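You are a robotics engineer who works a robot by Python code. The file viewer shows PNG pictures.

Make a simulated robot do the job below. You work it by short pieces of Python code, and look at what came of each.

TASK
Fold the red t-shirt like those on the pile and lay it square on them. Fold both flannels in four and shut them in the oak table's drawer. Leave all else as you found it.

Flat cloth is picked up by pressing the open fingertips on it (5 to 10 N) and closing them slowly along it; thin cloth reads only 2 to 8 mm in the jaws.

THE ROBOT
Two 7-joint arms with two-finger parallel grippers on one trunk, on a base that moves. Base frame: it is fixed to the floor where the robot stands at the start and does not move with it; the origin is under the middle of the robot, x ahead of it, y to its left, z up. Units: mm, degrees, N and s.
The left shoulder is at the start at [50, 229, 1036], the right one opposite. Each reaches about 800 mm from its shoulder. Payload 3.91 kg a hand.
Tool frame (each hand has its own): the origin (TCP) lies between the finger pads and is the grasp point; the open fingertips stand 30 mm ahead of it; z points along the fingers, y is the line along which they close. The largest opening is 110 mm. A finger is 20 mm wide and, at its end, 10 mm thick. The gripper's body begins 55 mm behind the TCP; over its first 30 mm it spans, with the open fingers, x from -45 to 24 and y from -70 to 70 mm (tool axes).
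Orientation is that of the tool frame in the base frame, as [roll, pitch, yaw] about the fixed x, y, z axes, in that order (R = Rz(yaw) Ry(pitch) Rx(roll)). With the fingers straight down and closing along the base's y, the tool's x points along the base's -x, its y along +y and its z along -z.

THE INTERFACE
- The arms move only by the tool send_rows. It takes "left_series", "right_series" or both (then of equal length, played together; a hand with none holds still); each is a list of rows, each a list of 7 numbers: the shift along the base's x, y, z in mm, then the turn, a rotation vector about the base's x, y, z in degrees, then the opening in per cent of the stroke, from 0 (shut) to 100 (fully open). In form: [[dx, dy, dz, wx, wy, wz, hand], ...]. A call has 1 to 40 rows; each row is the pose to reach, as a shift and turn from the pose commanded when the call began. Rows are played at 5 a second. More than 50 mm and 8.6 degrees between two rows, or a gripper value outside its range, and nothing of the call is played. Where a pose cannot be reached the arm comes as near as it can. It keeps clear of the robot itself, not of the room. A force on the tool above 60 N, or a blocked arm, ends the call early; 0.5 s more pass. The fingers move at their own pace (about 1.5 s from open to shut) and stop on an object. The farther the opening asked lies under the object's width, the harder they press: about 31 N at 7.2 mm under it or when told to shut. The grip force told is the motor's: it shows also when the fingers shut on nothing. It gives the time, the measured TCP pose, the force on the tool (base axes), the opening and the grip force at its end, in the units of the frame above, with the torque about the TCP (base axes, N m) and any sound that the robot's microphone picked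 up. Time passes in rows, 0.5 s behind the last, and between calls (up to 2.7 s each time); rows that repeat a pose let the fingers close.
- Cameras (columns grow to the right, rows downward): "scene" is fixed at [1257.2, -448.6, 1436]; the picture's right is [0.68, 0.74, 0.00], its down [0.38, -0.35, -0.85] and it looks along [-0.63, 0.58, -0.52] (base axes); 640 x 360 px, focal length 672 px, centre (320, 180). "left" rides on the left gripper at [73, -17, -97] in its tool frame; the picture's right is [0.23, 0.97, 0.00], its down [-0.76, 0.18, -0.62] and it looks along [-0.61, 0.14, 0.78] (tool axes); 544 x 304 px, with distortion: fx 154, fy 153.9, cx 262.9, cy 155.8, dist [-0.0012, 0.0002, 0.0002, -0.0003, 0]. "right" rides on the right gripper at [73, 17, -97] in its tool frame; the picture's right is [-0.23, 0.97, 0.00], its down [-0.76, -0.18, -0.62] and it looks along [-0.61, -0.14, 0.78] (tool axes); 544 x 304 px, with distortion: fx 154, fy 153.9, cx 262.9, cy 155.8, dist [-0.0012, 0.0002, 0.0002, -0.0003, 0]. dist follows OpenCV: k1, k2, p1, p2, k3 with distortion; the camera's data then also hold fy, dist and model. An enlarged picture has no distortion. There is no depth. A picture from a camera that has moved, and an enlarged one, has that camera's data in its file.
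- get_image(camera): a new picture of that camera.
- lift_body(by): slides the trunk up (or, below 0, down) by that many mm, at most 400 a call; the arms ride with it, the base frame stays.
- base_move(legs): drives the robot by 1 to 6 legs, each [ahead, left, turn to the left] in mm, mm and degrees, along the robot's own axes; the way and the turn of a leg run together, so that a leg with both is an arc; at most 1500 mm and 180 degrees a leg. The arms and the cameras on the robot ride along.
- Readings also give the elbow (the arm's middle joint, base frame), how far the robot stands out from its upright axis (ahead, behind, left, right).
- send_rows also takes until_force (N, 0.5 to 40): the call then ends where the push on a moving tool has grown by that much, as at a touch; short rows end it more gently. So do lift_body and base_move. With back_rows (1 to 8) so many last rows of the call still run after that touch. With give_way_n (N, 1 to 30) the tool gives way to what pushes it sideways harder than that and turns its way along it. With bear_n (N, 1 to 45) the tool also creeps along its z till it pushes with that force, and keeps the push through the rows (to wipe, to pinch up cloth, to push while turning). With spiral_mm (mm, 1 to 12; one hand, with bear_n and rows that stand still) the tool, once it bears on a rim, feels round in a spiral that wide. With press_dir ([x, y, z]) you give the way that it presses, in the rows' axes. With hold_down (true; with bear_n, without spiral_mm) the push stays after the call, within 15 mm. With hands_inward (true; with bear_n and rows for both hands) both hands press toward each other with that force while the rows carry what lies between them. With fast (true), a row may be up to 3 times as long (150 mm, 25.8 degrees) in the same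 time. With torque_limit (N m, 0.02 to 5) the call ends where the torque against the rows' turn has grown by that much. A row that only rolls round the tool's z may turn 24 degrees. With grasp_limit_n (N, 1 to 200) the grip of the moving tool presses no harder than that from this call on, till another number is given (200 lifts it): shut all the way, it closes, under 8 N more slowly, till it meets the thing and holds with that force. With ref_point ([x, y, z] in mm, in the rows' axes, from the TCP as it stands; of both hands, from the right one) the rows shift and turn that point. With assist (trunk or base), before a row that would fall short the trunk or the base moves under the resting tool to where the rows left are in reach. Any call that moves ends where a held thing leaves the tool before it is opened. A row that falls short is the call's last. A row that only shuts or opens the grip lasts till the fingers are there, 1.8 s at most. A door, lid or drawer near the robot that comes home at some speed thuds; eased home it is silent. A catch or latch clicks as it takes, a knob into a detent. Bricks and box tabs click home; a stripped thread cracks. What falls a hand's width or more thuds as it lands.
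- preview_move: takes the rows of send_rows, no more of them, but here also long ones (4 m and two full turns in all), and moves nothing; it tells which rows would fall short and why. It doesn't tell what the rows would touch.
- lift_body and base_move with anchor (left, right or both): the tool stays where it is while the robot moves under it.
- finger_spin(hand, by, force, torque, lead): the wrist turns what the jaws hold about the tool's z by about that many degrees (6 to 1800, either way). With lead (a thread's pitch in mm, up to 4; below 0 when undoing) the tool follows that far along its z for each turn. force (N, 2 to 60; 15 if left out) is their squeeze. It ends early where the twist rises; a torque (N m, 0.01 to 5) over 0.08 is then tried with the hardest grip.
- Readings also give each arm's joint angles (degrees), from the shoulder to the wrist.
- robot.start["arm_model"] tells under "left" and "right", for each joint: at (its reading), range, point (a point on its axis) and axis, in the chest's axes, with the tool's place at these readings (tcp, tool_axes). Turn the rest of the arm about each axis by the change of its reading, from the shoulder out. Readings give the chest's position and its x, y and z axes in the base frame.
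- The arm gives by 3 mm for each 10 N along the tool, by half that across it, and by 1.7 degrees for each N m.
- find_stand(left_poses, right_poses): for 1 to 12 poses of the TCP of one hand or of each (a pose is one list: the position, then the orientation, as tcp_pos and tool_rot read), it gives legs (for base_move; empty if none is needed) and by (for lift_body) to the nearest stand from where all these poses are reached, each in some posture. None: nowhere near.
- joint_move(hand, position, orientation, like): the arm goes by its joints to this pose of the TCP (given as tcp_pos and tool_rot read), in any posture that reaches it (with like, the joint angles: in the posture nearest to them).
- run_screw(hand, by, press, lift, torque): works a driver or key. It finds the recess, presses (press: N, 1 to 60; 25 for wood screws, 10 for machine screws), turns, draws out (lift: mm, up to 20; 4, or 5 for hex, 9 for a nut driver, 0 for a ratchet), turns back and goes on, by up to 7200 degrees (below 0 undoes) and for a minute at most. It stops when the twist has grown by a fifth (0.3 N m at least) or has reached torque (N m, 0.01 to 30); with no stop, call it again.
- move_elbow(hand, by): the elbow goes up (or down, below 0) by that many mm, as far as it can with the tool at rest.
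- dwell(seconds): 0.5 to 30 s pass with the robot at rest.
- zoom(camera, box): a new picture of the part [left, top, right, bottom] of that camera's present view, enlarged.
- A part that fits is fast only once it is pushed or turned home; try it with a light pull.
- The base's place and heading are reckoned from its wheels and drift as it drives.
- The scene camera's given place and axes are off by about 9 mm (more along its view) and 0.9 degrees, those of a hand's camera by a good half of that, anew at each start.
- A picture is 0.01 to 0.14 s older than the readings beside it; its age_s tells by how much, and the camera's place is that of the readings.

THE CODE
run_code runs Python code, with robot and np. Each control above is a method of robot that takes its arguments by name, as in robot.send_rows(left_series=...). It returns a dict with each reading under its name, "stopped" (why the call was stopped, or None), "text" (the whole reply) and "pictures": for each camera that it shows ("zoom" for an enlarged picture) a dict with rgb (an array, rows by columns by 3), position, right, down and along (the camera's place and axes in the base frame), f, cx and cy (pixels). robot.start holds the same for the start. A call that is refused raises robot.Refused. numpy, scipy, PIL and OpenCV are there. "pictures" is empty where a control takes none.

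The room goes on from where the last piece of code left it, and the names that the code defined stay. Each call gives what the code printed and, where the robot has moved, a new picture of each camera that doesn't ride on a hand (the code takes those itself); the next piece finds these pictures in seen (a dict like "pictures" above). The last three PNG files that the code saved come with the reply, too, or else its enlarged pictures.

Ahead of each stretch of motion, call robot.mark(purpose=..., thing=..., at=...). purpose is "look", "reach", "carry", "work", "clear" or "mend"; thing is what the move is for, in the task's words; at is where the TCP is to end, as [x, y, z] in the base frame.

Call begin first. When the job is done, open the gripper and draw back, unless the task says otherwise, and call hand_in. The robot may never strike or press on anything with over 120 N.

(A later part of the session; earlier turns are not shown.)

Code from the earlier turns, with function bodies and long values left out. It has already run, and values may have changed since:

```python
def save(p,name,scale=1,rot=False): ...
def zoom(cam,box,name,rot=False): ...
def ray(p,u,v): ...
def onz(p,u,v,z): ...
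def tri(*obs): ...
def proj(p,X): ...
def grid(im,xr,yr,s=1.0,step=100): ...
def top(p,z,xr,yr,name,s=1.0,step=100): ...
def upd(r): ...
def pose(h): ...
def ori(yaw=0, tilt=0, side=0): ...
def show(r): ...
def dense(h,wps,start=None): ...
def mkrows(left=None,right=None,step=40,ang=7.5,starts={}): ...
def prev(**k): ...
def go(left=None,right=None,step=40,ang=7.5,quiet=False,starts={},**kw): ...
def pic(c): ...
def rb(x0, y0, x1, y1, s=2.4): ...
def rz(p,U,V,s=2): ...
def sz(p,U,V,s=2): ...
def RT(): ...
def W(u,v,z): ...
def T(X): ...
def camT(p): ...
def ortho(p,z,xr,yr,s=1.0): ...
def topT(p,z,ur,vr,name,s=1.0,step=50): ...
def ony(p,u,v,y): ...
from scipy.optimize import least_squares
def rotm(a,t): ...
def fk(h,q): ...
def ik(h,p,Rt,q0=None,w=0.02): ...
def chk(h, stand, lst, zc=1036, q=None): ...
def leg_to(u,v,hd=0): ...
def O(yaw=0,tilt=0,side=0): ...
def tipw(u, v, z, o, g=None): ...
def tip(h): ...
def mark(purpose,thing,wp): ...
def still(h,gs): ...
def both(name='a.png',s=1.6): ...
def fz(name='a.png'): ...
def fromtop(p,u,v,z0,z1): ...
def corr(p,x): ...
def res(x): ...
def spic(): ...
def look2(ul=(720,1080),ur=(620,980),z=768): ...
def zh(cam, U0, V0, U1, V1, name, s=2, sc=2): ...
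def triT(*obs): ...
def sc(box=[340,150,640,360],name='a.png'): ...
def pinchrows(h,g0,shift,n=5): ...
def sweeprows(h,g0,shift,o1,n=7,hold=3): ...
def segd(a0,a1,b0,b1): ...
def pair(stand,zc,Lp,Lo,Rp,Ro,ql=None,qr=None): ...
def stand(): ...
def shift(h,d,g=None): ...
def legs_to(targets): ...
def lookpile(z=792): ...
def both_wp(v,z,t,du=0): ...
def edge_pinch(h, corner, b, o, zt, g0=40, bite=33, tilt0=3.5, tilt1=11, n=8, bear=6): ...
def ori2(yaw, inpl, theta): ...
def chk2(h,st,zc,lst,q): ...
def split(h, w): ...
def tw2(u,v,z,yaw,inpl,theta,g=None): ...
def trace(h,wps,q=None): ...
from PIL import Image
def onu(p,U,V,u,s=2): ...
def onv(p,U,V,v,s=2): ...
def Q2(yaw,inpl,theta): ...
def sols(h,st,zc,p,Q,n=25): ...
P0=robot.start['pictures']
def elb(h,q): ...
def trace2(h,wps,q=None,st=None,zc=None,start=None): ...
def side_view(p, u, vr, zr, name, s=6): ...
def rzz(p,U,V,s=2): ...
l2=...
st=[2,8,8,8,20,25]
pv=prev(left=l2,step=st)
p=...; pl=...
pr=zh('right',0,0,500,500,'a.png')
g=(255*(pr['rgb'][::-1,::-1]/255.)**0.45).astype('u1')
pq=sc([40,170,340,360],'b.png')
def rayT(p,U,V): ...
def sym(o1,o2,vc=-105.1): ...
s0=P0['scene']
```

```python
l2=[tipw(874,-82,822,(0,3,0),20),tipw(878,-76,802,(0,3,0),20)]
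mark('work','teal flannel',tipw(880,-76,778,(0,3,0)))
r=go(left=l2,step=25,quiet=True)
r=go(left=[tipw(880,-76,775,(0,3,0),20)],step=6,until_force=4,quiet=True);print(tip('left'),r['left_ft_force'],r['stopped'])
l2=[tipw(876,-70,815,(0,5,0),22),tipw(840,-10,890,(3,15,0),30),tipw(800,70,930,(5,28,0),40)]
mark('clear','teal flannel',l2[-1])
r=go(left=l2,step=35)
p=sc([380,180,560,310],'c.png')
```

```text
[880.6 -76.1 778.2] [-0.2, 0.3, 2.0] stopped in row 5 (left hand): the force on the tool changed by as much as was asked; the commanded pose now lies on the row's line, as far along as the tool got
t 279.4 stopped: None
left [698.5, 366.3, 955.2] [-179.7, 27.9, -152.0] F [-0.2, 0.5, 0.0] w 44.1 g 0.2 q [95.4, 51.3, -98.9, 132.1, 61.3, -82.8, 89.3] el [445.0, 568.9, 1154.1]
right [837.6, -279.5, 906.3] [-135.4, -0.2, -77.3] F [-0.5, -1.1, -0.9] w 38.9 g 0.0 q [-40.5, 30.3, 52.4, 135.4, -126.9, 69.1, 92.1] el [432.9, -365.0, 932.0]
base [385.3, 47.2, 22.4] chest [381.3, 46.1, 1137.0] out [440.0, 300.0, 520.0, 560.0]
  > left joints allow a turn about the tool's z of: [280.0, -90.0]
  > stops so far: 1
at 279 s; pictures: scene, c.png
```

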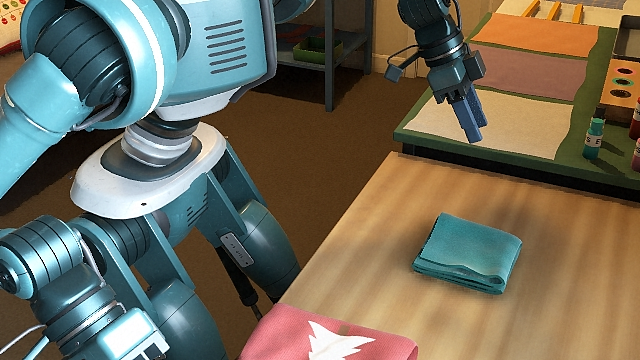

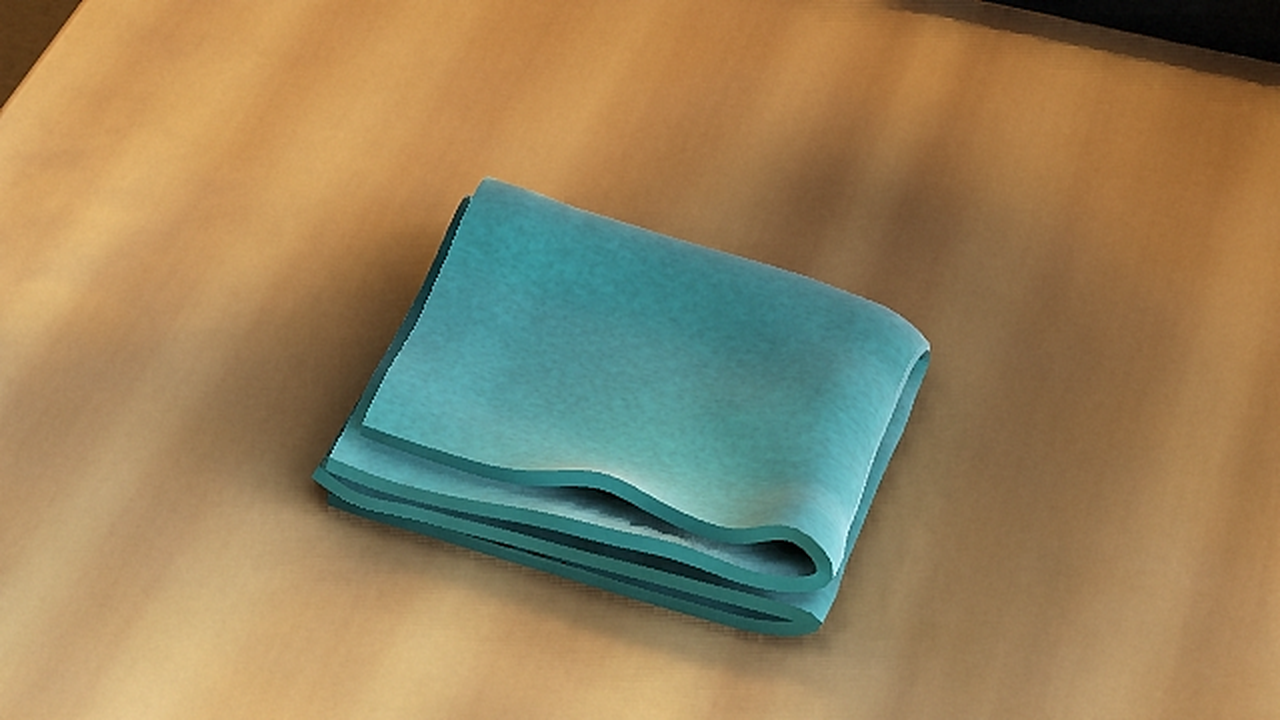

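```python
lg=legs_to([(364,27,0)]);print(lg)
robot.mark(purpose='reach',thing="oak table's drawer",at=[float(x) for x in pose('right')[0]+RT().apply([-10,132,0])])
r=upd(robot.base_move(legs=lg));show(r);print(stand(),tip('right'),tip('left'))
b=pic('right')
g=(255*(b['rgb'][::-1,::-1]/255.)**0.6).astype('u1');Image.fromarray(g).resize((1088,608),Image.LANCZOS).save('b.png')
```

```text
[[-10.014625871949317, 132.120185806725, 0.3000000000000007]]
t 281.3 stopped: None
left [637.6, 483.2, 955.4] [-180.0, 27.8, -151.7] F [-0.3, 0.5, -0.1] w 44.1 g 0.0 q [95.4, 51.0, -98.9, 132.0, 61.4, -83.0, 89.2] el [383.2, 683.0, 1154.0]
right [781.1, -161.1, 906.7] [-135.4, -0.2, -76.8] F [-1.2, -1.4, -1.1] w 38.9 g 0.1 q [-40.5, 30.3, 52.4, 135.4, -126.9, 69.1, 92.1] el [377.0, -249.1, 931.8]
base [324.9, 161.6, 22.7] chest [322.5, 160.5, 1136.9] out [440.0, 300.0, 520.0, 560.0]
  > stops so far: 1
(np.float64(362.1), np.float64(23.7), 0.0) [ 679.2 -453.6  885.3] [788.6 201.1 928.9]
at 281 s; pictures: scene, b.png
```

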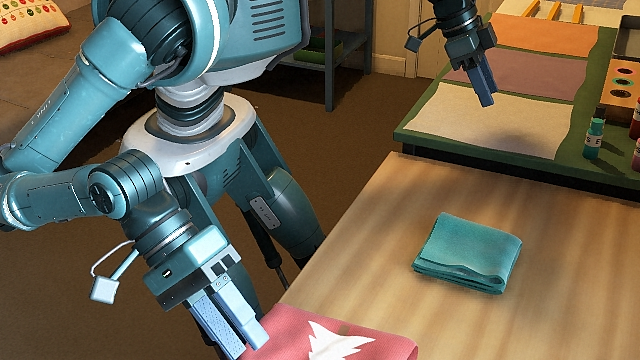

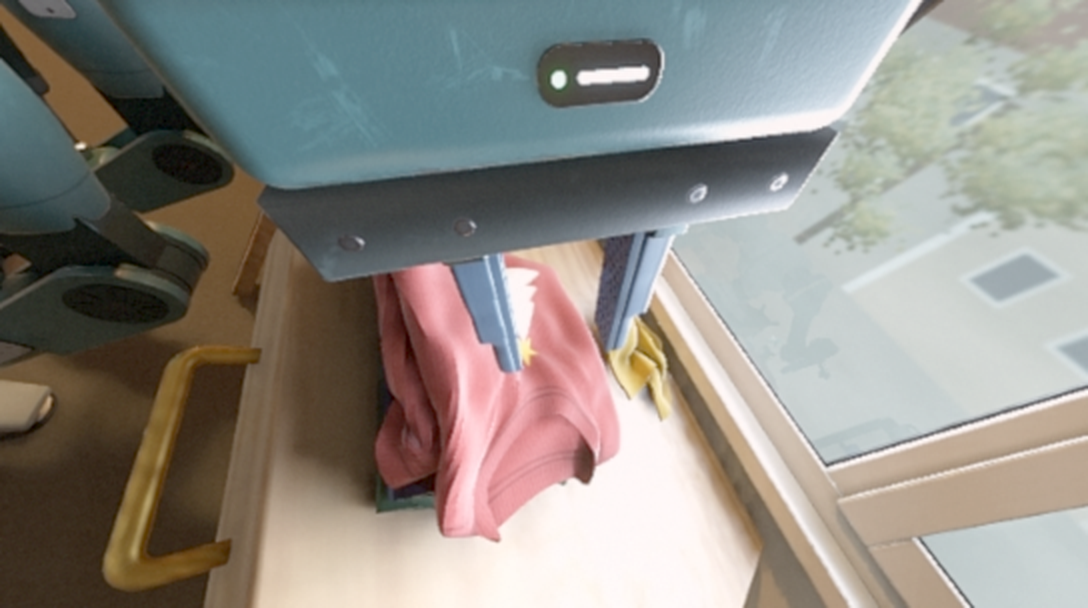

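```python
for nm,q1,q2 in [('near bend',(223,410),(124,572)),('far bend',(263,269),(183,358)),('near post',(310,418),(228,551)),('far post',(333,281),(260,355))]:
    print(nm,triT(rzz(pr,*q1),rz(b,*q2)))
rr=[tw2(620,-455,870,-276,0,-46,35),tw2(555,-440,800,-272,0,-50,35),tw2(535,-420,715,-270,0,-60,35),tw2(580,-415,673,-270,0,-60,35),tw2(480,-415,673,-270,0,-60,0),tw2(370,-415,673,-270,0,-60,0)]
trace2('right',rr)
pv=prev(right=rr,step=40)
```

```text
near bend (array([ 566., -472.,  680.]), [0.5, 0.5])
far bend (array([ 565., -358.,  677.]), [0.4, 0.4])
near post (array([ 600., -477.,  684.]), [0.1, 0.1])
far post (array([ 600., -355.,  680.]), [0.2, 0.2])
right 1 [ -50.   19.   60.  136. -114.   63.   74.] err 0 elbow [ 196. -322.  946.] wrist [ 463. -439. 1023.]
right 2 [ -56.    3.   56.  128. -100.   52.   41.] err 0 elbow [ 161. -236.  957.] wrist [ 387. -434.  941.]
right 3 [-48.  -7.  53. 110. -82.  52.   3.] err 0 elbow [ 190. -181.  921.] wrist [ 344. -420.  825.]
right 4 [-41.  -5.  48. 103. -87.  48.   2.] err 0 elbow [ 221. -192.  893.] wrist [ 389. -415.  783.]
right 5 [-48. -10.  56.  98. -75.  58. -12.] err 0 elbow [ 191. -167.  922.] wrist [ 289. -415.  783.]
right 6 [-53. -11.  63.  86. -64.  71. -25.] err 0 elbow [ 171. -162.  946.] wrist [ 179. -415.  783.]
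16 rows: every row is in reach
at 281 s; pictures: scene
```

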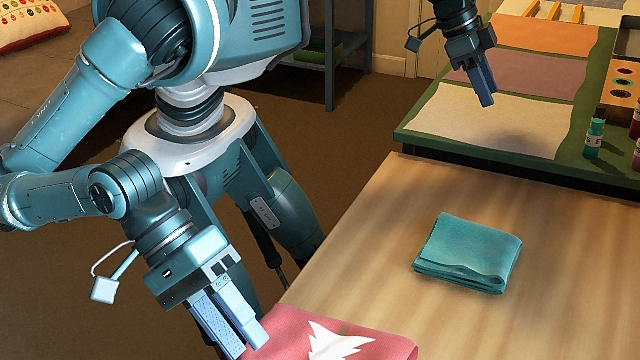

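```python
rr=[tw2(620,-452,868,-276,0,-46,32),tw2(552,-438,800,-272,0,-52,30),tw2(522,-420,730,-270,0,-58,30),tw2(532,-415,699,-270,0,-60,30)]
pv=prev(right=rr,step=40)
if 'every row' in pv['text']:
    mark('reach',"oak table's drawer",tw2(580,-415,671,-270,0,-60))
    r=go(right=rr,step=[40,40,40,20])
    b2=pic('right')
    g=(255*(b2['rgb'][::-1,::-1]/255.)**0.6).astype('u1');Image.fromarray(g).resize((1088,608),Image.LANCZOS).save('b.png')
```

```text
9 rows: every row is in reach
t 284.3 stopped: None
left [637.2, 483.7, 955.4] [-180.0, 27.8, -151.7] F [-0.2, 0.1, -0.2] w 44.1 g 0.1 q [95.4, 51.0, -98.9, 132.0, 61.4, -83.0, 89.2] el [383.1, 683.9, 1154.1]
right [626.6, -188.3, 714.2] [-119.9, -0.2, -67.4] F [-1.0, -1.8, -1.2] w 32.8 g 0.0 q [-48.3, -7.1, 50.7, 106.7, -79.8, 50.1, -0.5] el [244.2, -96.0, 922.0]
base [324.7, 161.9, 22.7] chest [322.1, 161.0, 1137.2] out [440.0, 300.0, 520.0, 540.0]
  > right joints allow a turn about the tool's z of: [190.0, -20.0]
  > stops so far: 1
at 284 s; pictures: scene, b.png
```

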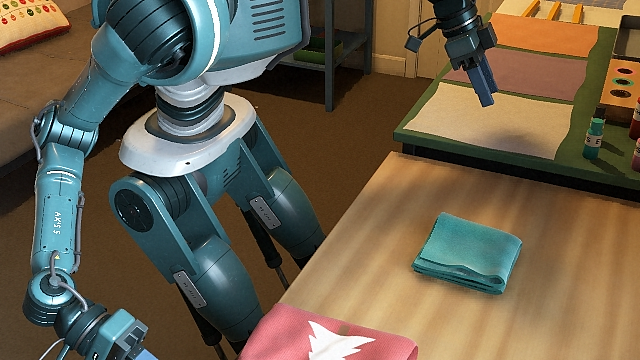

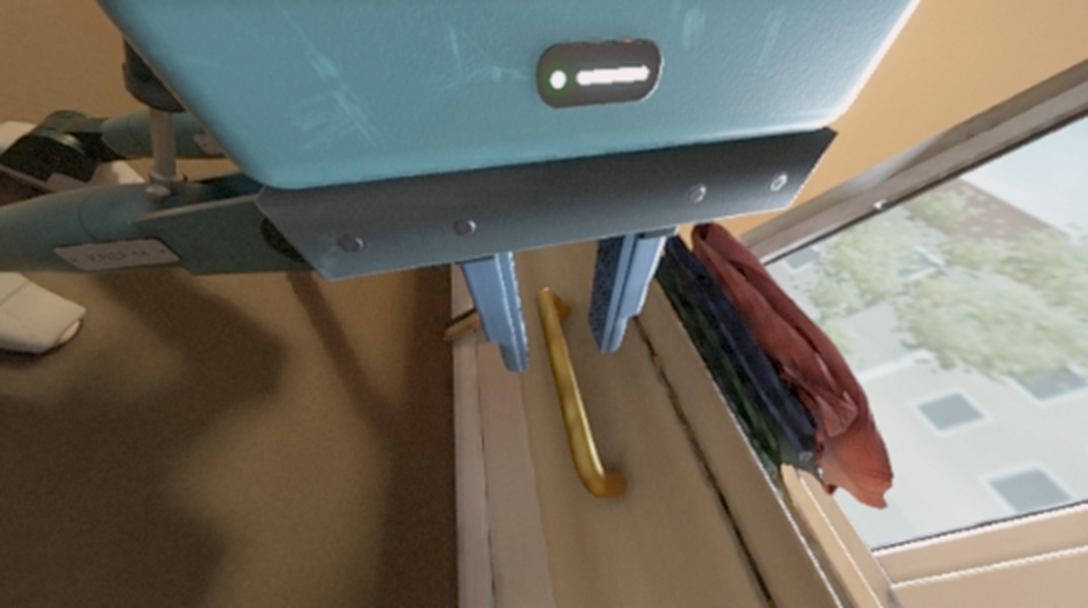

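```python
for (U,V),v in [((596,482),-472),((545,297),-358)]:
    o,d=rayT(*rz(b2,U,V));print((o+d*(v-o[1])/d[1]).round())
print(triT(rz(b,124,572),rz(b2,596,482)),triT(rz(b,183,358),rz(b2,545,297)))
```

```text
[ 559. -472.  686.]
[ 566. -358.  681.]
(array([ 566., -472.,  684.]), [0.6, 0.6]) (array([ 564., -360.,  682.]), [0.3, 0.3])
at 284 s; pictures: none, as the robot has not moved
```

```python
rr=[tw2(556,-415,688,-270,0,-60,30),tw2(579,-415,675,-270,0,-60,24)]
mark('reach',"oak table's drawer",rr[-1])
r=go(right=rr,step=12,quiet=True)
r=upd(robot.send_rows(right_series=still('right',[0])));show(r);print(tip('right'))
pz=zh('right',400,200,760,480,'b.png')
```

```text
t 287.1 stopped: None
left [637.2, 483.5, 955.6] [-180.0, 27.8, -151.7] F [-0.2, 0.2, -0.2] w 44.1 g 0.2 q [95.4, 51.0, -98.9, 132.0, 61.4, -83.0, 89.2] el [383.1, 683.9, 1154.1]
right [670.6, -169.3, 689.4] [-120.1, 0.1, -67.2] F [-1.6, -1.9, -1.2] w 11.6 g 31.2 q [-42.3, -3.5, 45.9, 103.0, -85.6, 45.3, 2.9] el [273.0, -102.9, 898.1]
base [324.7, 161.9, 22.7] chest [322.4, 161.1, 1137.4] out [440.0, 300.0, 520.0, 540.0]
  > right joints allow a turn about the tool's z of: [270.0, -50.0]
  > stops so far: 1
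[ 579.3 -414.9  674.4]
at 287 s; pictures: scene, b.png
```

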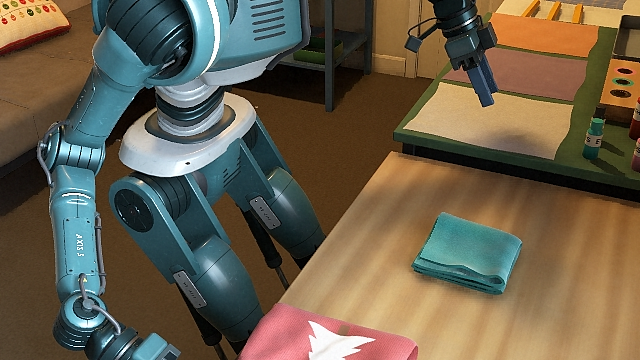

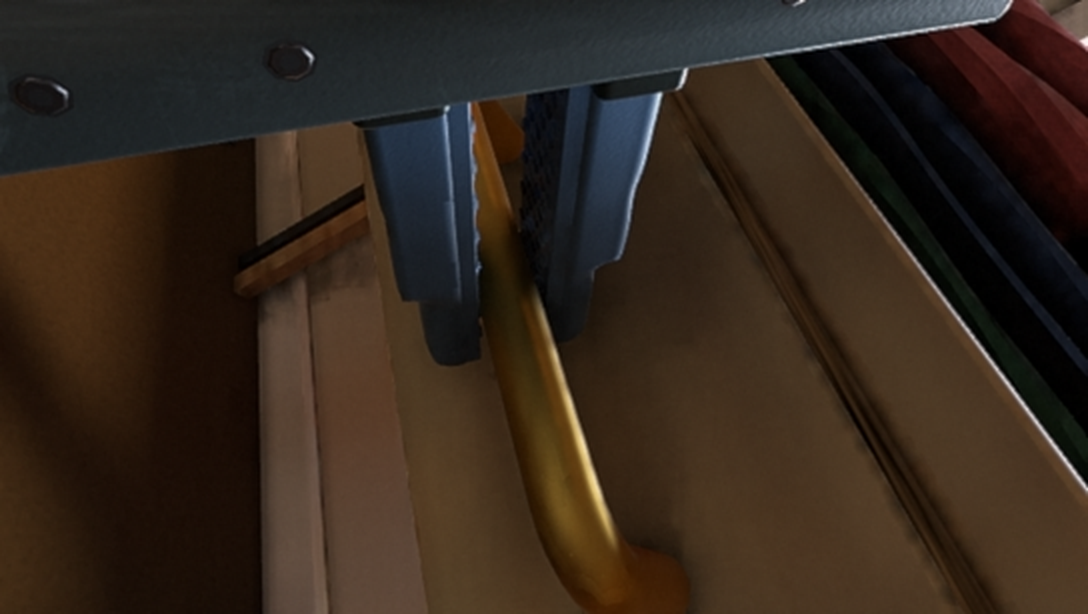

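```python
rr=[tw2(479,-415,675,-270,0,-60,0)]
mark('work',"oak table's drawer",tw2(369,-415,675,-270,0,-60,0))
r=go(right=rr,step=14,give_way_n=6);print(tip('right'))
p=sc([80,220,330,360],'a.png')
b=pic('right')
g=(255*(b['rgb'][::-1,::-1]/255.)**0.6).astype('u1');Image.fromarray(g).resize((1088,608),Image.LANCZOS).save('b.png')
```

```text
t 289.2 stopped: None
left [637.3, 483.5, 955.5] [-180.0, 27.8, -151.7] F [-0.2, 0.3, -0.3] w 44.1 g 0.0 q [95.4, 51.0, -98.9, 132.0, 61.4, -83.0, 89.2] el [383.1, 683.9, 1154.1]
right [578.7, -207.5, 690.0] [-119.8, 0.1, -67.2] F [1.7, -0.4, -1.4] w 11.6 g 30.7 q [-49.9, -8.7, 53.4, 98.6, -71.7, 55.6, -12.3] el [234.8, -91.2, 928.9]
base [324.7, 161.9, 22.7] chest [322.5, 161.0, 1137.4] out [440.0, 300.0, 520.0, 540.0]
  > right joints allow a turn about the tool's z of: [200.0, 0.0]
  > stops so far: 1
[ 479.8 -414.7  675.1]
at 289 s; pictures: scene, a.png, b.png
```

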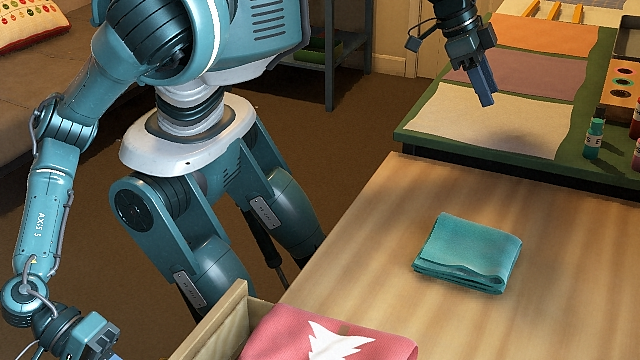

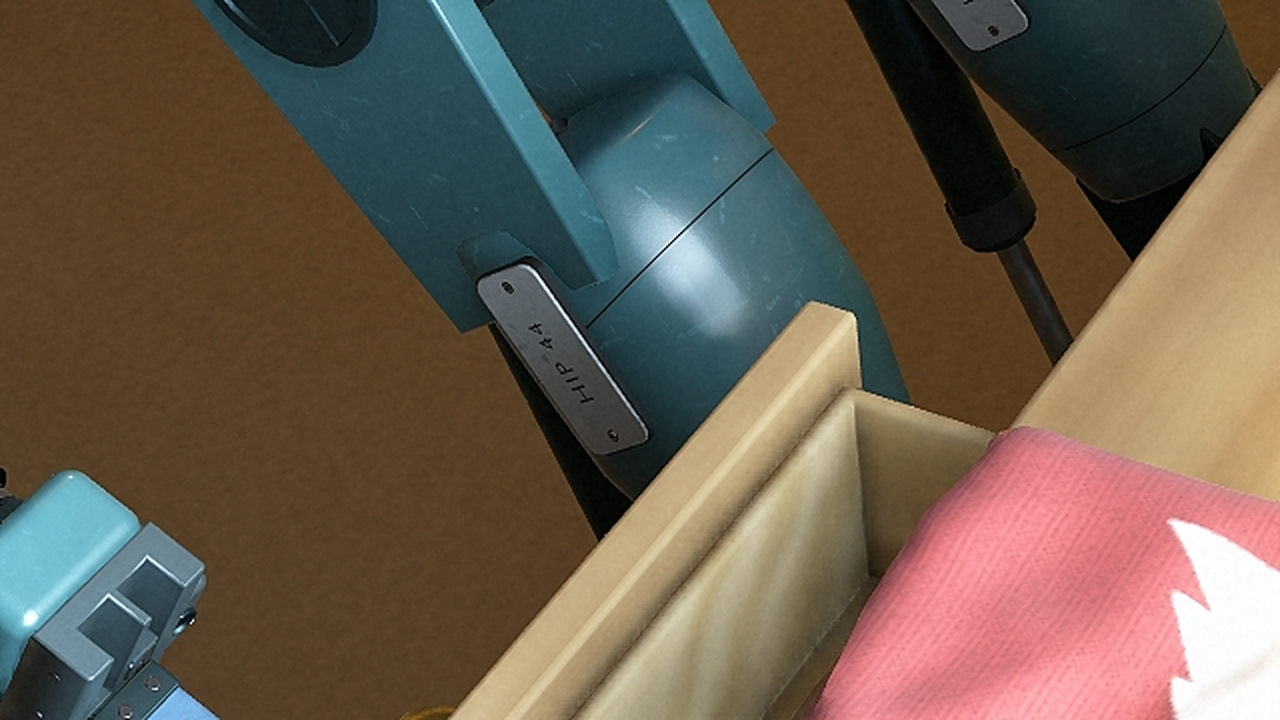

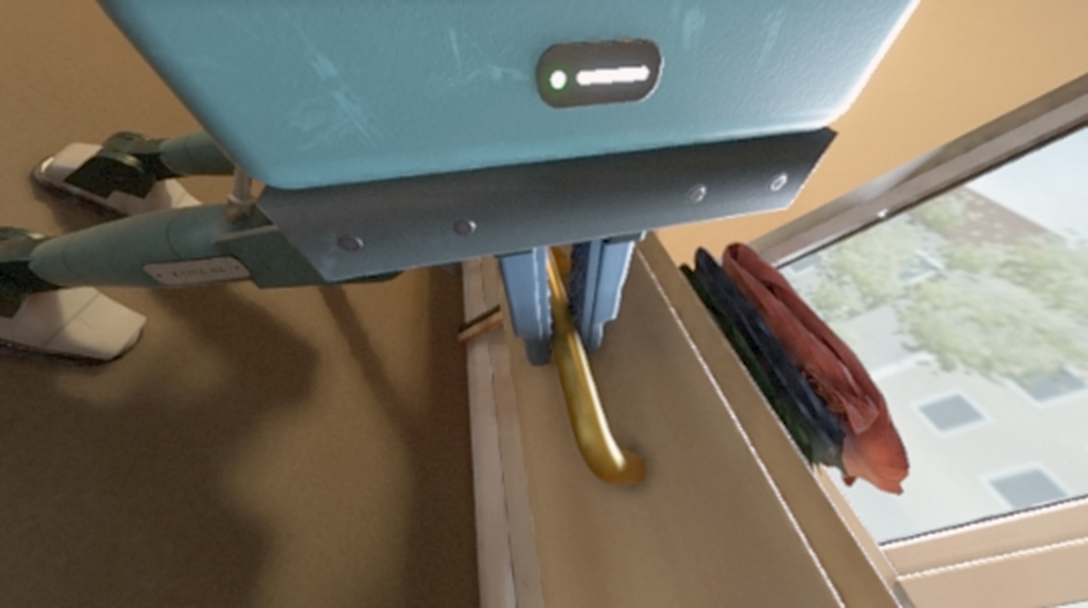

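```python
for q,u in [((812,302),501),((856,314),519),((855,392),528),((870,577),528)]:
    print(q,onu(p,*q,u),[T(onz(*sz(p,*q),z)).round().tolist() for z in (720,730,740)])
print(onv(p,612,280,23.7-176),onv(p,775,124,23.7-86))
```

```text
(812, 302) [ 501. -192.  729.] [[495.0, -183.0, 720.0], [502.0, -193.0, 730.0], [509.0, -203.0, 740.0]]
(856, 314) [ 519. -195.  732.] [[511.0, -183.0, 720.0], [517.0, -193.0, 730.0], [524.0, -203.0, 740.0]]
(855, 392) [ 528. -213.  719.] [[529.0, -215.0, 720.0], [535.0, -224.0, 730.0], [542.0, -234.0, 740.0]]
(870, 577) [ 528. -215.  644.] [[572.0, -281.0, 720.0], [578.0, -289.0, 730.0], [584.0, -298.0, 740.0]]
[ 393. -152.  671.] [404. -62. 678.]
at 289 s; pictures: none, as the robot has not moved
```

```python
rr=[tw2(365,-415,675,-270,0,-60,0)]
pv=prev(right=rr,step=16)
if 'every row' in pv['text']:
    r=go(right=rr,step=16,give_way_n=6);print(tip('right'))
    p=sc([40,200,330,360],'a.png')
```

```text
8 rows: every row is in reach
t 291.2 stopped: None
left [637.1, 483.7, 955.4] [-180.0, 27.8, -151.7] F [-0.1, 0.2, -0.4] w 44.1 g 0.1 q [95.4, 51.0, -99.0, 132.0, 61.4, -83.0, 89.2] el [383.1, 683.9, 1154.1]
right [472.5, -251.8, 691.0] [-119.7, 0.1, -67.1] F [0.2, 1.3, -1.3] w 11.6 g 30.8 q [-55.9, -10.1, 60.1, 85.9, -60.6, 69.7, -26.4] el [213.3, -93.0, 955.9]
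base [324.7, 162.0, 22.7] chest [322.3, 161.3, 1137.4] out [440.0, 300.0, 520.0, 540.0]
  > right joints allow a turn about the tool's z of: [200.0, -20.0]
  > stops so far: 1
[ 364.8 -414.5  676.1]
at 291 s; pictures: scene, a.png
```

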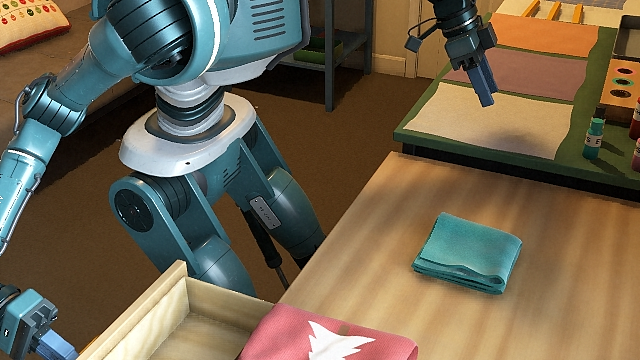

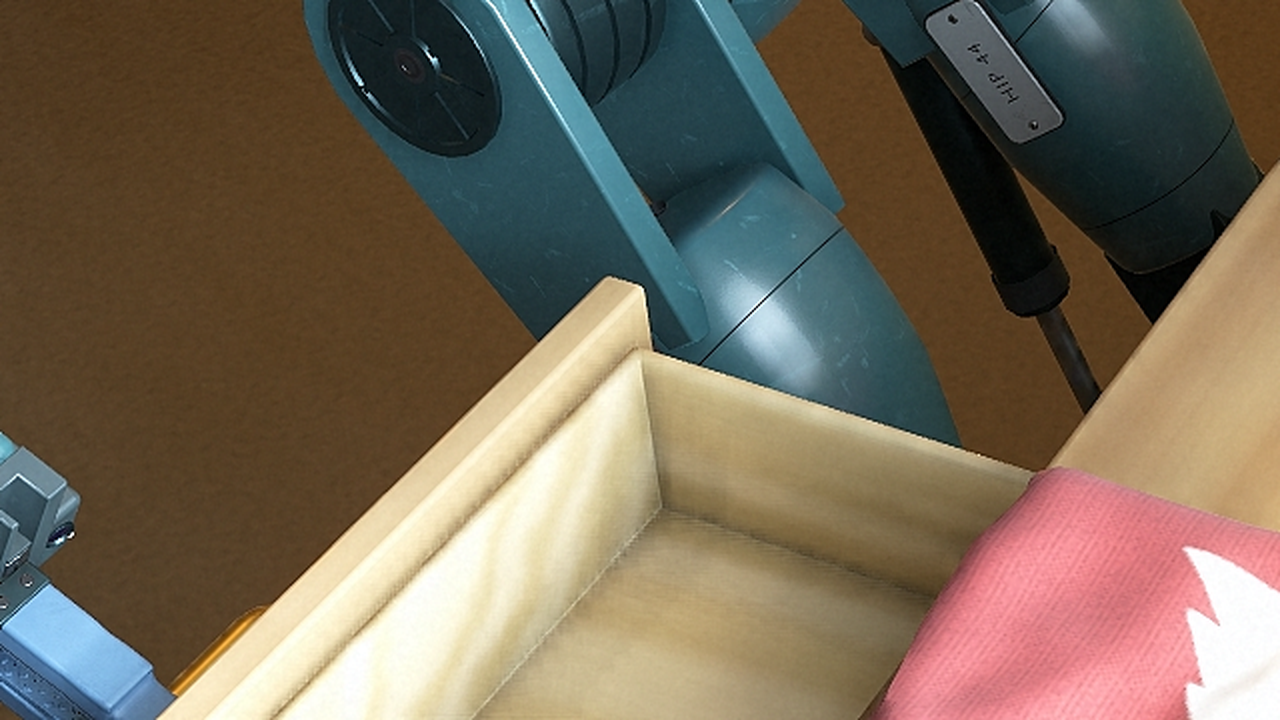

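```python
for yw,sg in((-180,1),(0,-1)):
    f=(yw+270)
    rr=[tw2(340,-415,692,-270,0,-60,28),tw2(345,-425,760,-270,0,-50,30),tw2(470,-460,830,-270+f*0.1,0,-35,35),tipw(630,-430,880,(-270+f*0.3,0,-10),40),tipw(740,-270,900,(-270+f*0.55,0,0),45),tipw(810,-80,880,(-270+f*0.85,0,sg*5),50),tipw(829,25,830,(yw,0,sg*13),52),tipw(829,0,772,(yw,0,sg*32),0),
        tipw(800,-60,930,(yw,0,sg*15),0),tipw(600,-330,930,(yw,0,sg*5),0),tipw(505,-540,800,(yw,0,sg*15),0),tipw(505,-480,670,(yw,0,sg*35),0),tipw(505,-320,670,(yw,0,sg*25),0),tipw(520,-330,850,(yw,0,0),0),tipw(800,-400,900,(yw-15,-sg*10,0),0),tipw(985,-432,765,(yw-28,-sg*25,0),0)]
    print('yaw',yw);trace2('right',rr)
```

```text
yaw -180
right 1 [-59. -11.  62.  86. -59.  73. -27.] err 0 elbow [ 154. -165.  969.] wrist [ 149. -415.  802.]
right 2 [-63. -15.  71. 106. -71.  73.  -6.] err 0 elbow [ 144. -141.  994.] wrist [ 176. -425.  901.]
right 3 [-63.   6.  72. 127. -91.  74.  34.] err 0 elbow [ 142. -259.  993.] wrist [ 345. -480. 1010.]
right 4 [ -57.   60.   61.  127. -100.   89.   74.] err 0 elbow [ 300. -483. 1054.] wrist [ 596. -447. 1097.]
right 5 [-63. 113.  55. 121. -86.  76.  91.] err 0 elbow [ 540. -483. 1190.] wrist [ 740. -270. 1120.]
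right 6 [-63. 144.  54. 112. -77.  64.  80.] err 61 elbow [ 649. -374. 1245.] wrist [ 778. -131. 1124.]
right 7 [-63. 144.  55. 118. -83.  59.  74.] err 168 elbow [ 649. -374. 1245.] wrist [ 752. -121. 1119.]
right 8 [-63. 144.  49. 120. -92.  66.  77.] err 218 elbow [ 649. -375. 1244.] wrist [ 740. -131. 1093.]
right 9 [-63. 144.  65. 115. -79.  78.  72.] err 193 elbow [ 649. -373. 1248.] wrist [ 759. -104. 1169.]
right 10 [-63.  82.  68. 141. -90. 100.  43.] err 39 elbow [ 392. -514. 1119.] wrist [ 622. -323. 1150.]
right 11 [ -63.   39.   57.  125. -130.   87.   -9.] err 16 elbow [ 213. -414. 1023.] wrist [ 505. -483. 1012.]
right 12 [  69.   81. -144.  120. -161.   71.   80.] err 3 elbow [ 461. -510. 1102.] wrist [ 512. -354.  850.]
right 13 [  61.   60. -138.  132. -156.   83.  100.] err 2 elbow [ 550. -467. 1044.] wrist [ 505. -227.  869.]
right 14 [ 114.  123. -127.  141. -106.   91.   23.] err 47 elbow [ 276. -475. 1065.] wrist [ 560. -376. 1053.]
right 15 [ 124.   77. -133.  106.  -93.   71.   43.] err 23 elbow [ 490. -503. 1173.] wrist [ 763. -390. 1117.]
right 16 [  89.   44. -129.   58.  -91.   39.   52.] err 0 elbow [ 647. -407. 1122.] wrist [ 903. -388.  964.]
yaw 0
right 1 [-59. -11.  62.  86. -59.  73. -27.] err 0 elbow [ 154. -165.  969.] wrist [ 149. -415.  802.]
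right 2 [-63. -15.  71. 106. -71.  73.  -6.] err 0 elbow [ 144. -141.  994.] wrist [ 176. -425.  901.]
right 3 [-63.  14.  72. 120. -85.  82.  19.] err 0 elbow [ 151. -299.  998.] wrist [ 358. -517. 1010.]
right 4 [-60.  67.  61. 120. -91.  91.  19.] err 0 elbow [ 325. -497. 1077.] wrist [ 624. -468. 1097.]
right 5 [-63. 113.  55. 121. -86.  76.  -8.] err 0 elbow [ 540. -483. 1190.] wrist [ 740. -270. 1120.]
right 6 [-63. 144.  54. 111. -74.  63. -75.] err 61 elbow [ 649. -374. 1245.] wrist [ 784. -134. 1124.]
right 7 [ -63.  144.   55.  118.  -83.   59. -106.] err 168 elbow [ 649. -374. 1245.] wrist [ 752. -121. 1119.]
right 8 [ -63.  144.   49.  120.  -92.   66. -103.] err 217 elbow [ 649. -375. 1244.] wrist [ 740. -131. 1093.]
right 9 [ -63.  144.   65.  115.  -79.   78. -108.] err 193 elbow [ 649. -373. 1248.] wrist [ 759. -104. 1169.]
right 10 [ -63.   82.   68.  141.  -90.  100. -137.] err 39 elbow [ 392. -514. 1119.] wrist [ 622. -323. 1150.]
right 11 [ -63.   49.   47.  127. -135.   89. -169.] err 41 elbow [ 249. -450. 1039.] wrist [ 546. -446.  998.]
right 12 [  69.   81. -144.  120. -161.   71. -100.] err 29 elbow [ 460. -510. 1102.] wrist [ 512. -354.  850.]
right 13 [  61.   60. -138.  132. -156.   83.  -80.] err 2 elbow [ 549. -468. 1044.] wrist [ 505. -227.  869.]
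right 14 [ 114.  123. -127.  141. -106.   91. -157.] err 47 elbow [ 276. -474. 1065.] wrist [ 560. -376. 1053.]
right 15 [ 124.   77. -133.  106.  -93.   71. -137.] err 23 elbow [ 490. -503. 1173.] wrist [ 763. -390. 1117.]
right 16 [  89.   44. -129.   58.  -91.   39. -128.] err 0 elbow [ 647. -407. 1122.] wrist [ 903. -388.  964.]
at 291 s; pictures: none, as the robot has not moved
```

```python
rr=[tw2(365,-415,676,-270,0,-60,26),tw2(340,-415,692,-270,0,-60,28),tw2(360,-425,765,-270,0,-55,30),tw2(520,-445,830,-275,0,-50,35),tw2(670,-450,880,-275,0,-45,38),tw2(720,-330,900,-262,12,-32,42),tw2(745,-170,905,-245,20,-18,46),tipw(800,-40,880,(-205,0,8),50),tipw(829,25,835,(-180,0,13),52)]
trace2('right',rr)
pv=prev(right=rr,step=40)
```

```text
right 1 [-56. -10.  60.  86. -61.  69. -26.] err 0 elbow [ 162. -168.  957.] wrist [ 174. -415.  786.]
right 2 [-59. -11.  62.  86. -59.  73. -27.] err 0 elbow [ 154. -165.  969.] wrist [ 149. -415.  802.]
right 3 [-63. -15.  69. 105. -66.  72.  -9.] err 0 elbow [ 144. -144.  993.] wrist [ 180. -425.  891.]
right 4 [-60.  -2.  64. 132. -93.  55.  40.] err 0 elbow [ 147. -211.  976.] wrist [ 352. -430.  971.]
right 5 [ -42.   28.   54.  134. -121.   68.   83.] err 0 elbow [ 243. -363.  930.] wrist [ 515. -437. 1036.]
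right 6 [ -28.   53.   36.  133. -107.   80.   97.] err 0 elbow [ 342. -458.  972.] wrist [ 613. -391. 1083.]
right 7 [  26.   50.  -18.  126. -101.   96.  110.] err 0 elbow [ 517. -438.  961.] wrist [ 719. -265. 1102.]
right 8 [  68.   18.  -70.   94. -110.  112.   95.] err 0 elbow [ 694. -281. 1032.] wrist [ 813.  -12. 1098.]
right 9 [  71.    3.  -80.   75. -116.  106.   69.] err 0 elbow [ 707. -200. 1039.] wrist [ 829.   75. 1049.]
33 rows: every row is in reach
at 291 s; pictures: scene
```

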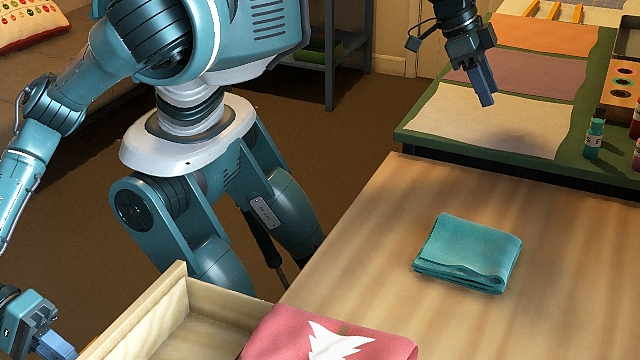

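```python
ext=[tipw(829,25,775,(-180,0,13),52),tipw(829,0,772,(-180,0,32),0)]
pv=prev(right=rr+ext,step=45)
print(pv['text'][:600])
```

```text
36 rows: every row is in reach
every row is in reach
at 291 s; pictures: scene
```

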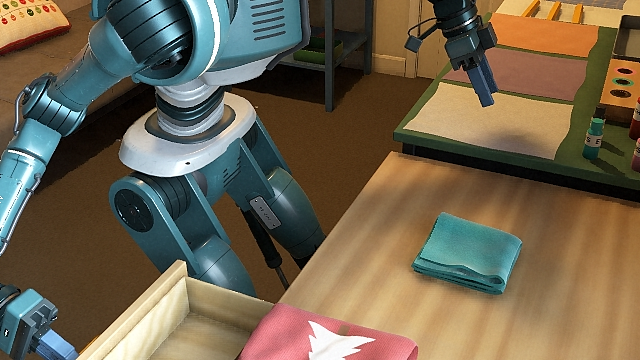

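```python
robot.mark(purpose='clear',thing="oak table's drawer",at=[float(x) for x in rr[2][0]])
r=upd(robot.send_rows(right_series=still('right',[26])))
r=go(right=rr[1:3],step=[15,35],quiet=True);print(tip('right'),r['stopped'],r['right_ft_force'])
L0=tip('left');n=len(rr[3:])
ll=[tipw(*(L0+(np.array([770,275,945])-L0)*(i+1)/n),(5,28,0),40) for i in range(n)]
mark('reach','teal flannel',tipw(829,25,775,(-180,0,13)))
r=go(right=rr[3:],left=ll,step=45)
b=pic('right');save(b,'b.png',2,True)
topT(b,775,(720,930),(-140,100),'c.png',4)
```

```text
[ 359.9 -424.4  765.6] None [-0.9, -1.5, -1.0]
t 300.3 stopped: None
left [592.1, 544.4, 971.5] [179.9, 27.8, -152.3] F [-0.2, 0.0, -0.3] w 44.1 g 0.0 q [98.0, 68.8, -97.8, 137.2, 64.7, -80.1, 75.9] el [288.3, 702.0, 1150.9]
right [752.6, 348.6, 864.0] [166.7, 0.5, 22.6] F [0.2, 0.1, 0.1] w 56.8 g 0.0 q [78.2, 3.4, -89.8, 73.7, -105.1, 99.0, 70.8] el [737.0, 89.9, 1072.0]
base [324.7, 161.9, 22.7] chest [322.1, 161.1, 1135.9] out [570.0, 300.0, 570.0, 300.0]
  > left joints allow a turn about the tool's z of: [250.0, -100.0]
  > right joints allow a turn about the tool's z of: [110.0, -240.0]
  > stops so far: 1
at 300 s; pictures: scene, b.png, c.png
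```

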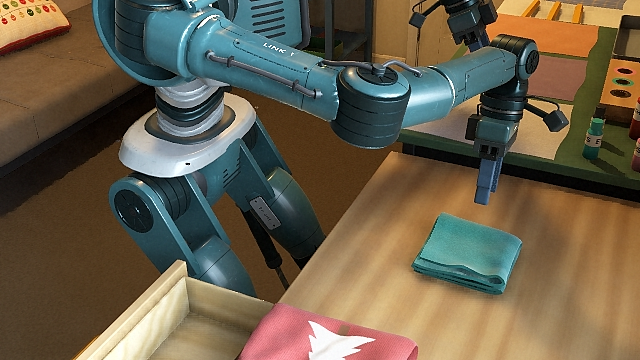

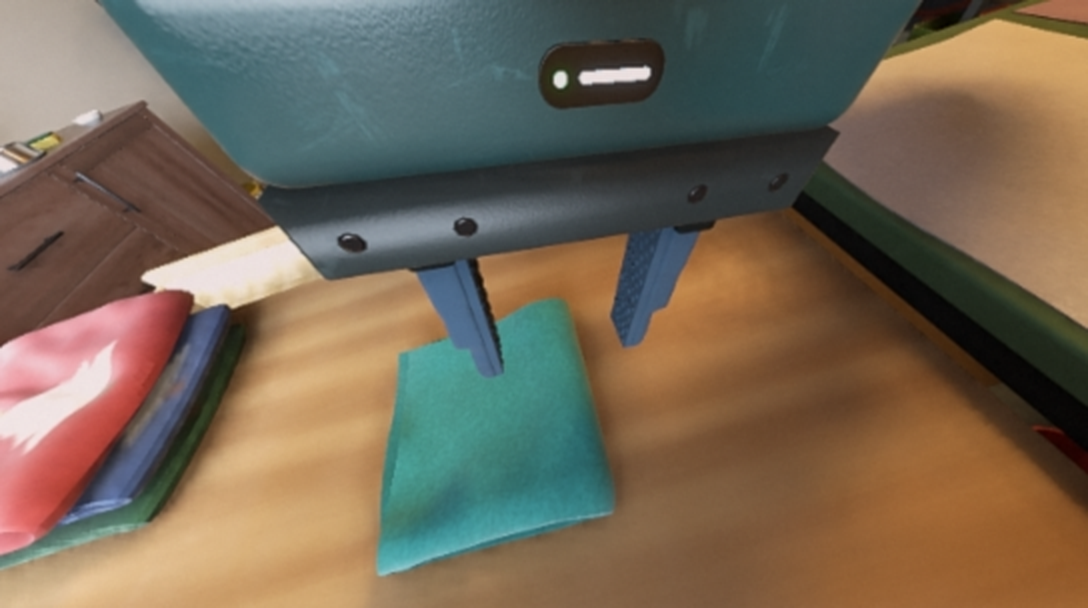

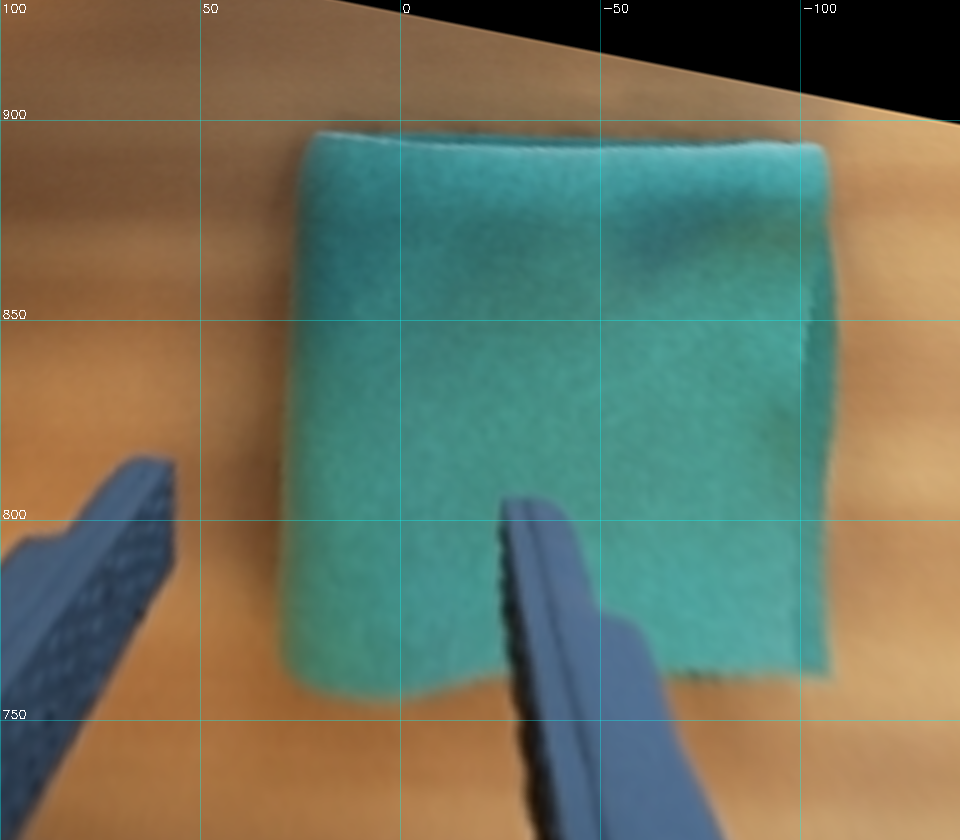

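```python
def fold_pinch(h,edge,b,o,zt,g0=42,bite=30,tilt0=17,tilt1=36,n=8,bear=5,wend=16):
    b=np.array(b,float);b/=np.linalg.norm(b);half=g0*1.1/2;c=np.array(edge,float)+b*(bite-half*np.cos(np.radians(tilt0)))
    go(**{h:[tipw(c[0],c[1],zt+45,(o[0],o[1],o[2]*tilt0),g0),tipw(c[0],c[1],zt+19,(o[0],o[1],o[2]*tilt0),g0)]},step=[25,14],quiet=True)
    r=upd(robot.send_rows(**{h+'_series':still(h,[g0]*4)},bear_n=bear,press_dir=[0,0,-1]));print('touch',tip(h),r[h+'_ft_force'])
    sh=half*np.cos(np.radians(tilt0))-wend/2*np.cos(np.radians(tilt1))
    r=upd(robot.send_rows(**{h+'_series':sweeprows(h,g0,[*(b*sh),0],(o[0],o[1],o[2]*tilt1),n,2)},bear_n=bear,press_dir=[0,0,-1]))
    print('closed',tip(h),r[h+'_width'],r[h+'_grasp_force'],r[h+'_ft_force'],r['stopped']);return r
pv=prev(right=[tipw(828,20,775,(-180,0,17),42),tipw(828,4,768,(-180,0,36),0)])
if 'every row' in pv['text']:
    r=fold_pinch('right',(828,28),(0,-1),(-180,0,1),758)
    pz=zh('right',330,200,780,520,'a.png')
    p=sc([380,170,560,310],'c.png')
```

```text
5 rows: every row is in reach
touch [828.   20.4 769. ] [0.1, 0.4, 0.5]
closed [828.1   5.3 769.2] 10.4 30.3 [-1.0, 0.5, 3.8] None
at 305 s; pictures: scene, a.png, c.png
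```

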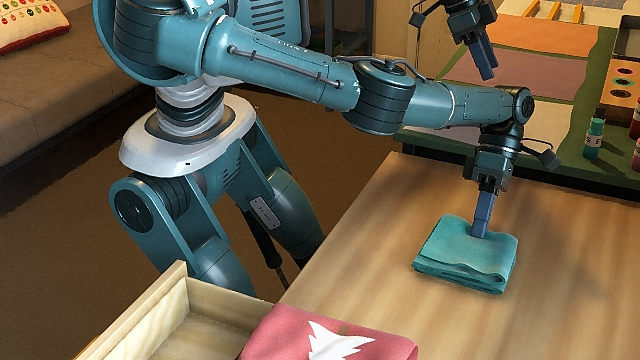

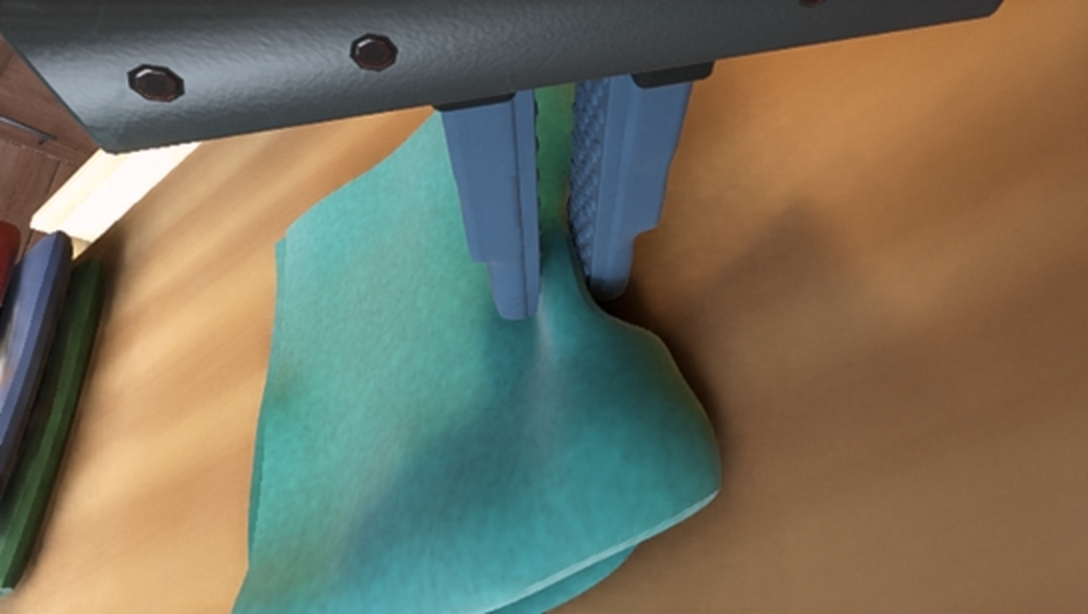

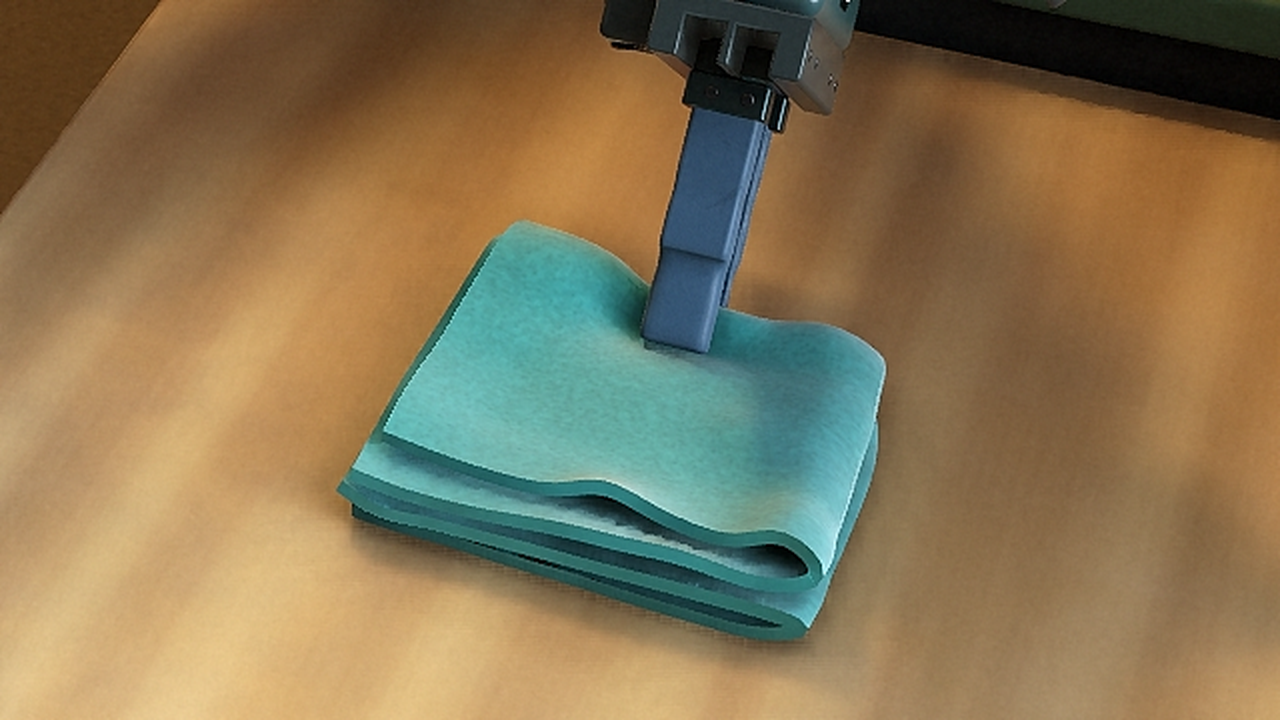

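```python
rr=[tipw(828,3,788,(-180,0,36),0),tipw(826,-18,835,(-180,0,36),0),tipw(815,-75,915,(-180,0,30),0)]
pv=prev(right=rr,step=[10,20,25])
if 'every row' in pv['text']:
    mark('carry','teal flannel',tipw(505,-478,660,(-180,0,36)))
    r=go(right=rr,step=[10,20,25])
    pz=zh('right',230,200,780,608,'a.png')
    p=sc([380,120,600,310],'c.png')
```

```text
10 rows: every row is in reach
t 307.9 stopped: None
left [591.9, 544.8, 971.3] [179.9, 27.8, -152.3] F [-0.2, 0.3, -0.3] w 44.1 g 0.1 q [98.0, 68.8, -97.8, 137.2, 64.7, -80.1, 75.8] el [288.3, 702.0, 1150.9]
right [774.8, 258.7, 939.5] [150.3, -0.1, 22.6] F [0.1, 0.1, -0.5] w 10.1 g 29.5 q [100.8, 9.9, -109.6, 87.0, -86.1, 101.8, 74.3] el [751.0, 57.0, 1186.8]
base [324.7, 161.9, 22.7] chest [322.0, 161.4, 1135.8] out [560.0, 300.0, 570.0, 330.0]
  > right joints allow a turn about the tool's z of: [100.0, -240.0]
  > stops so far: 1
at 308 s; pictures: scene, a.png, c.png
```

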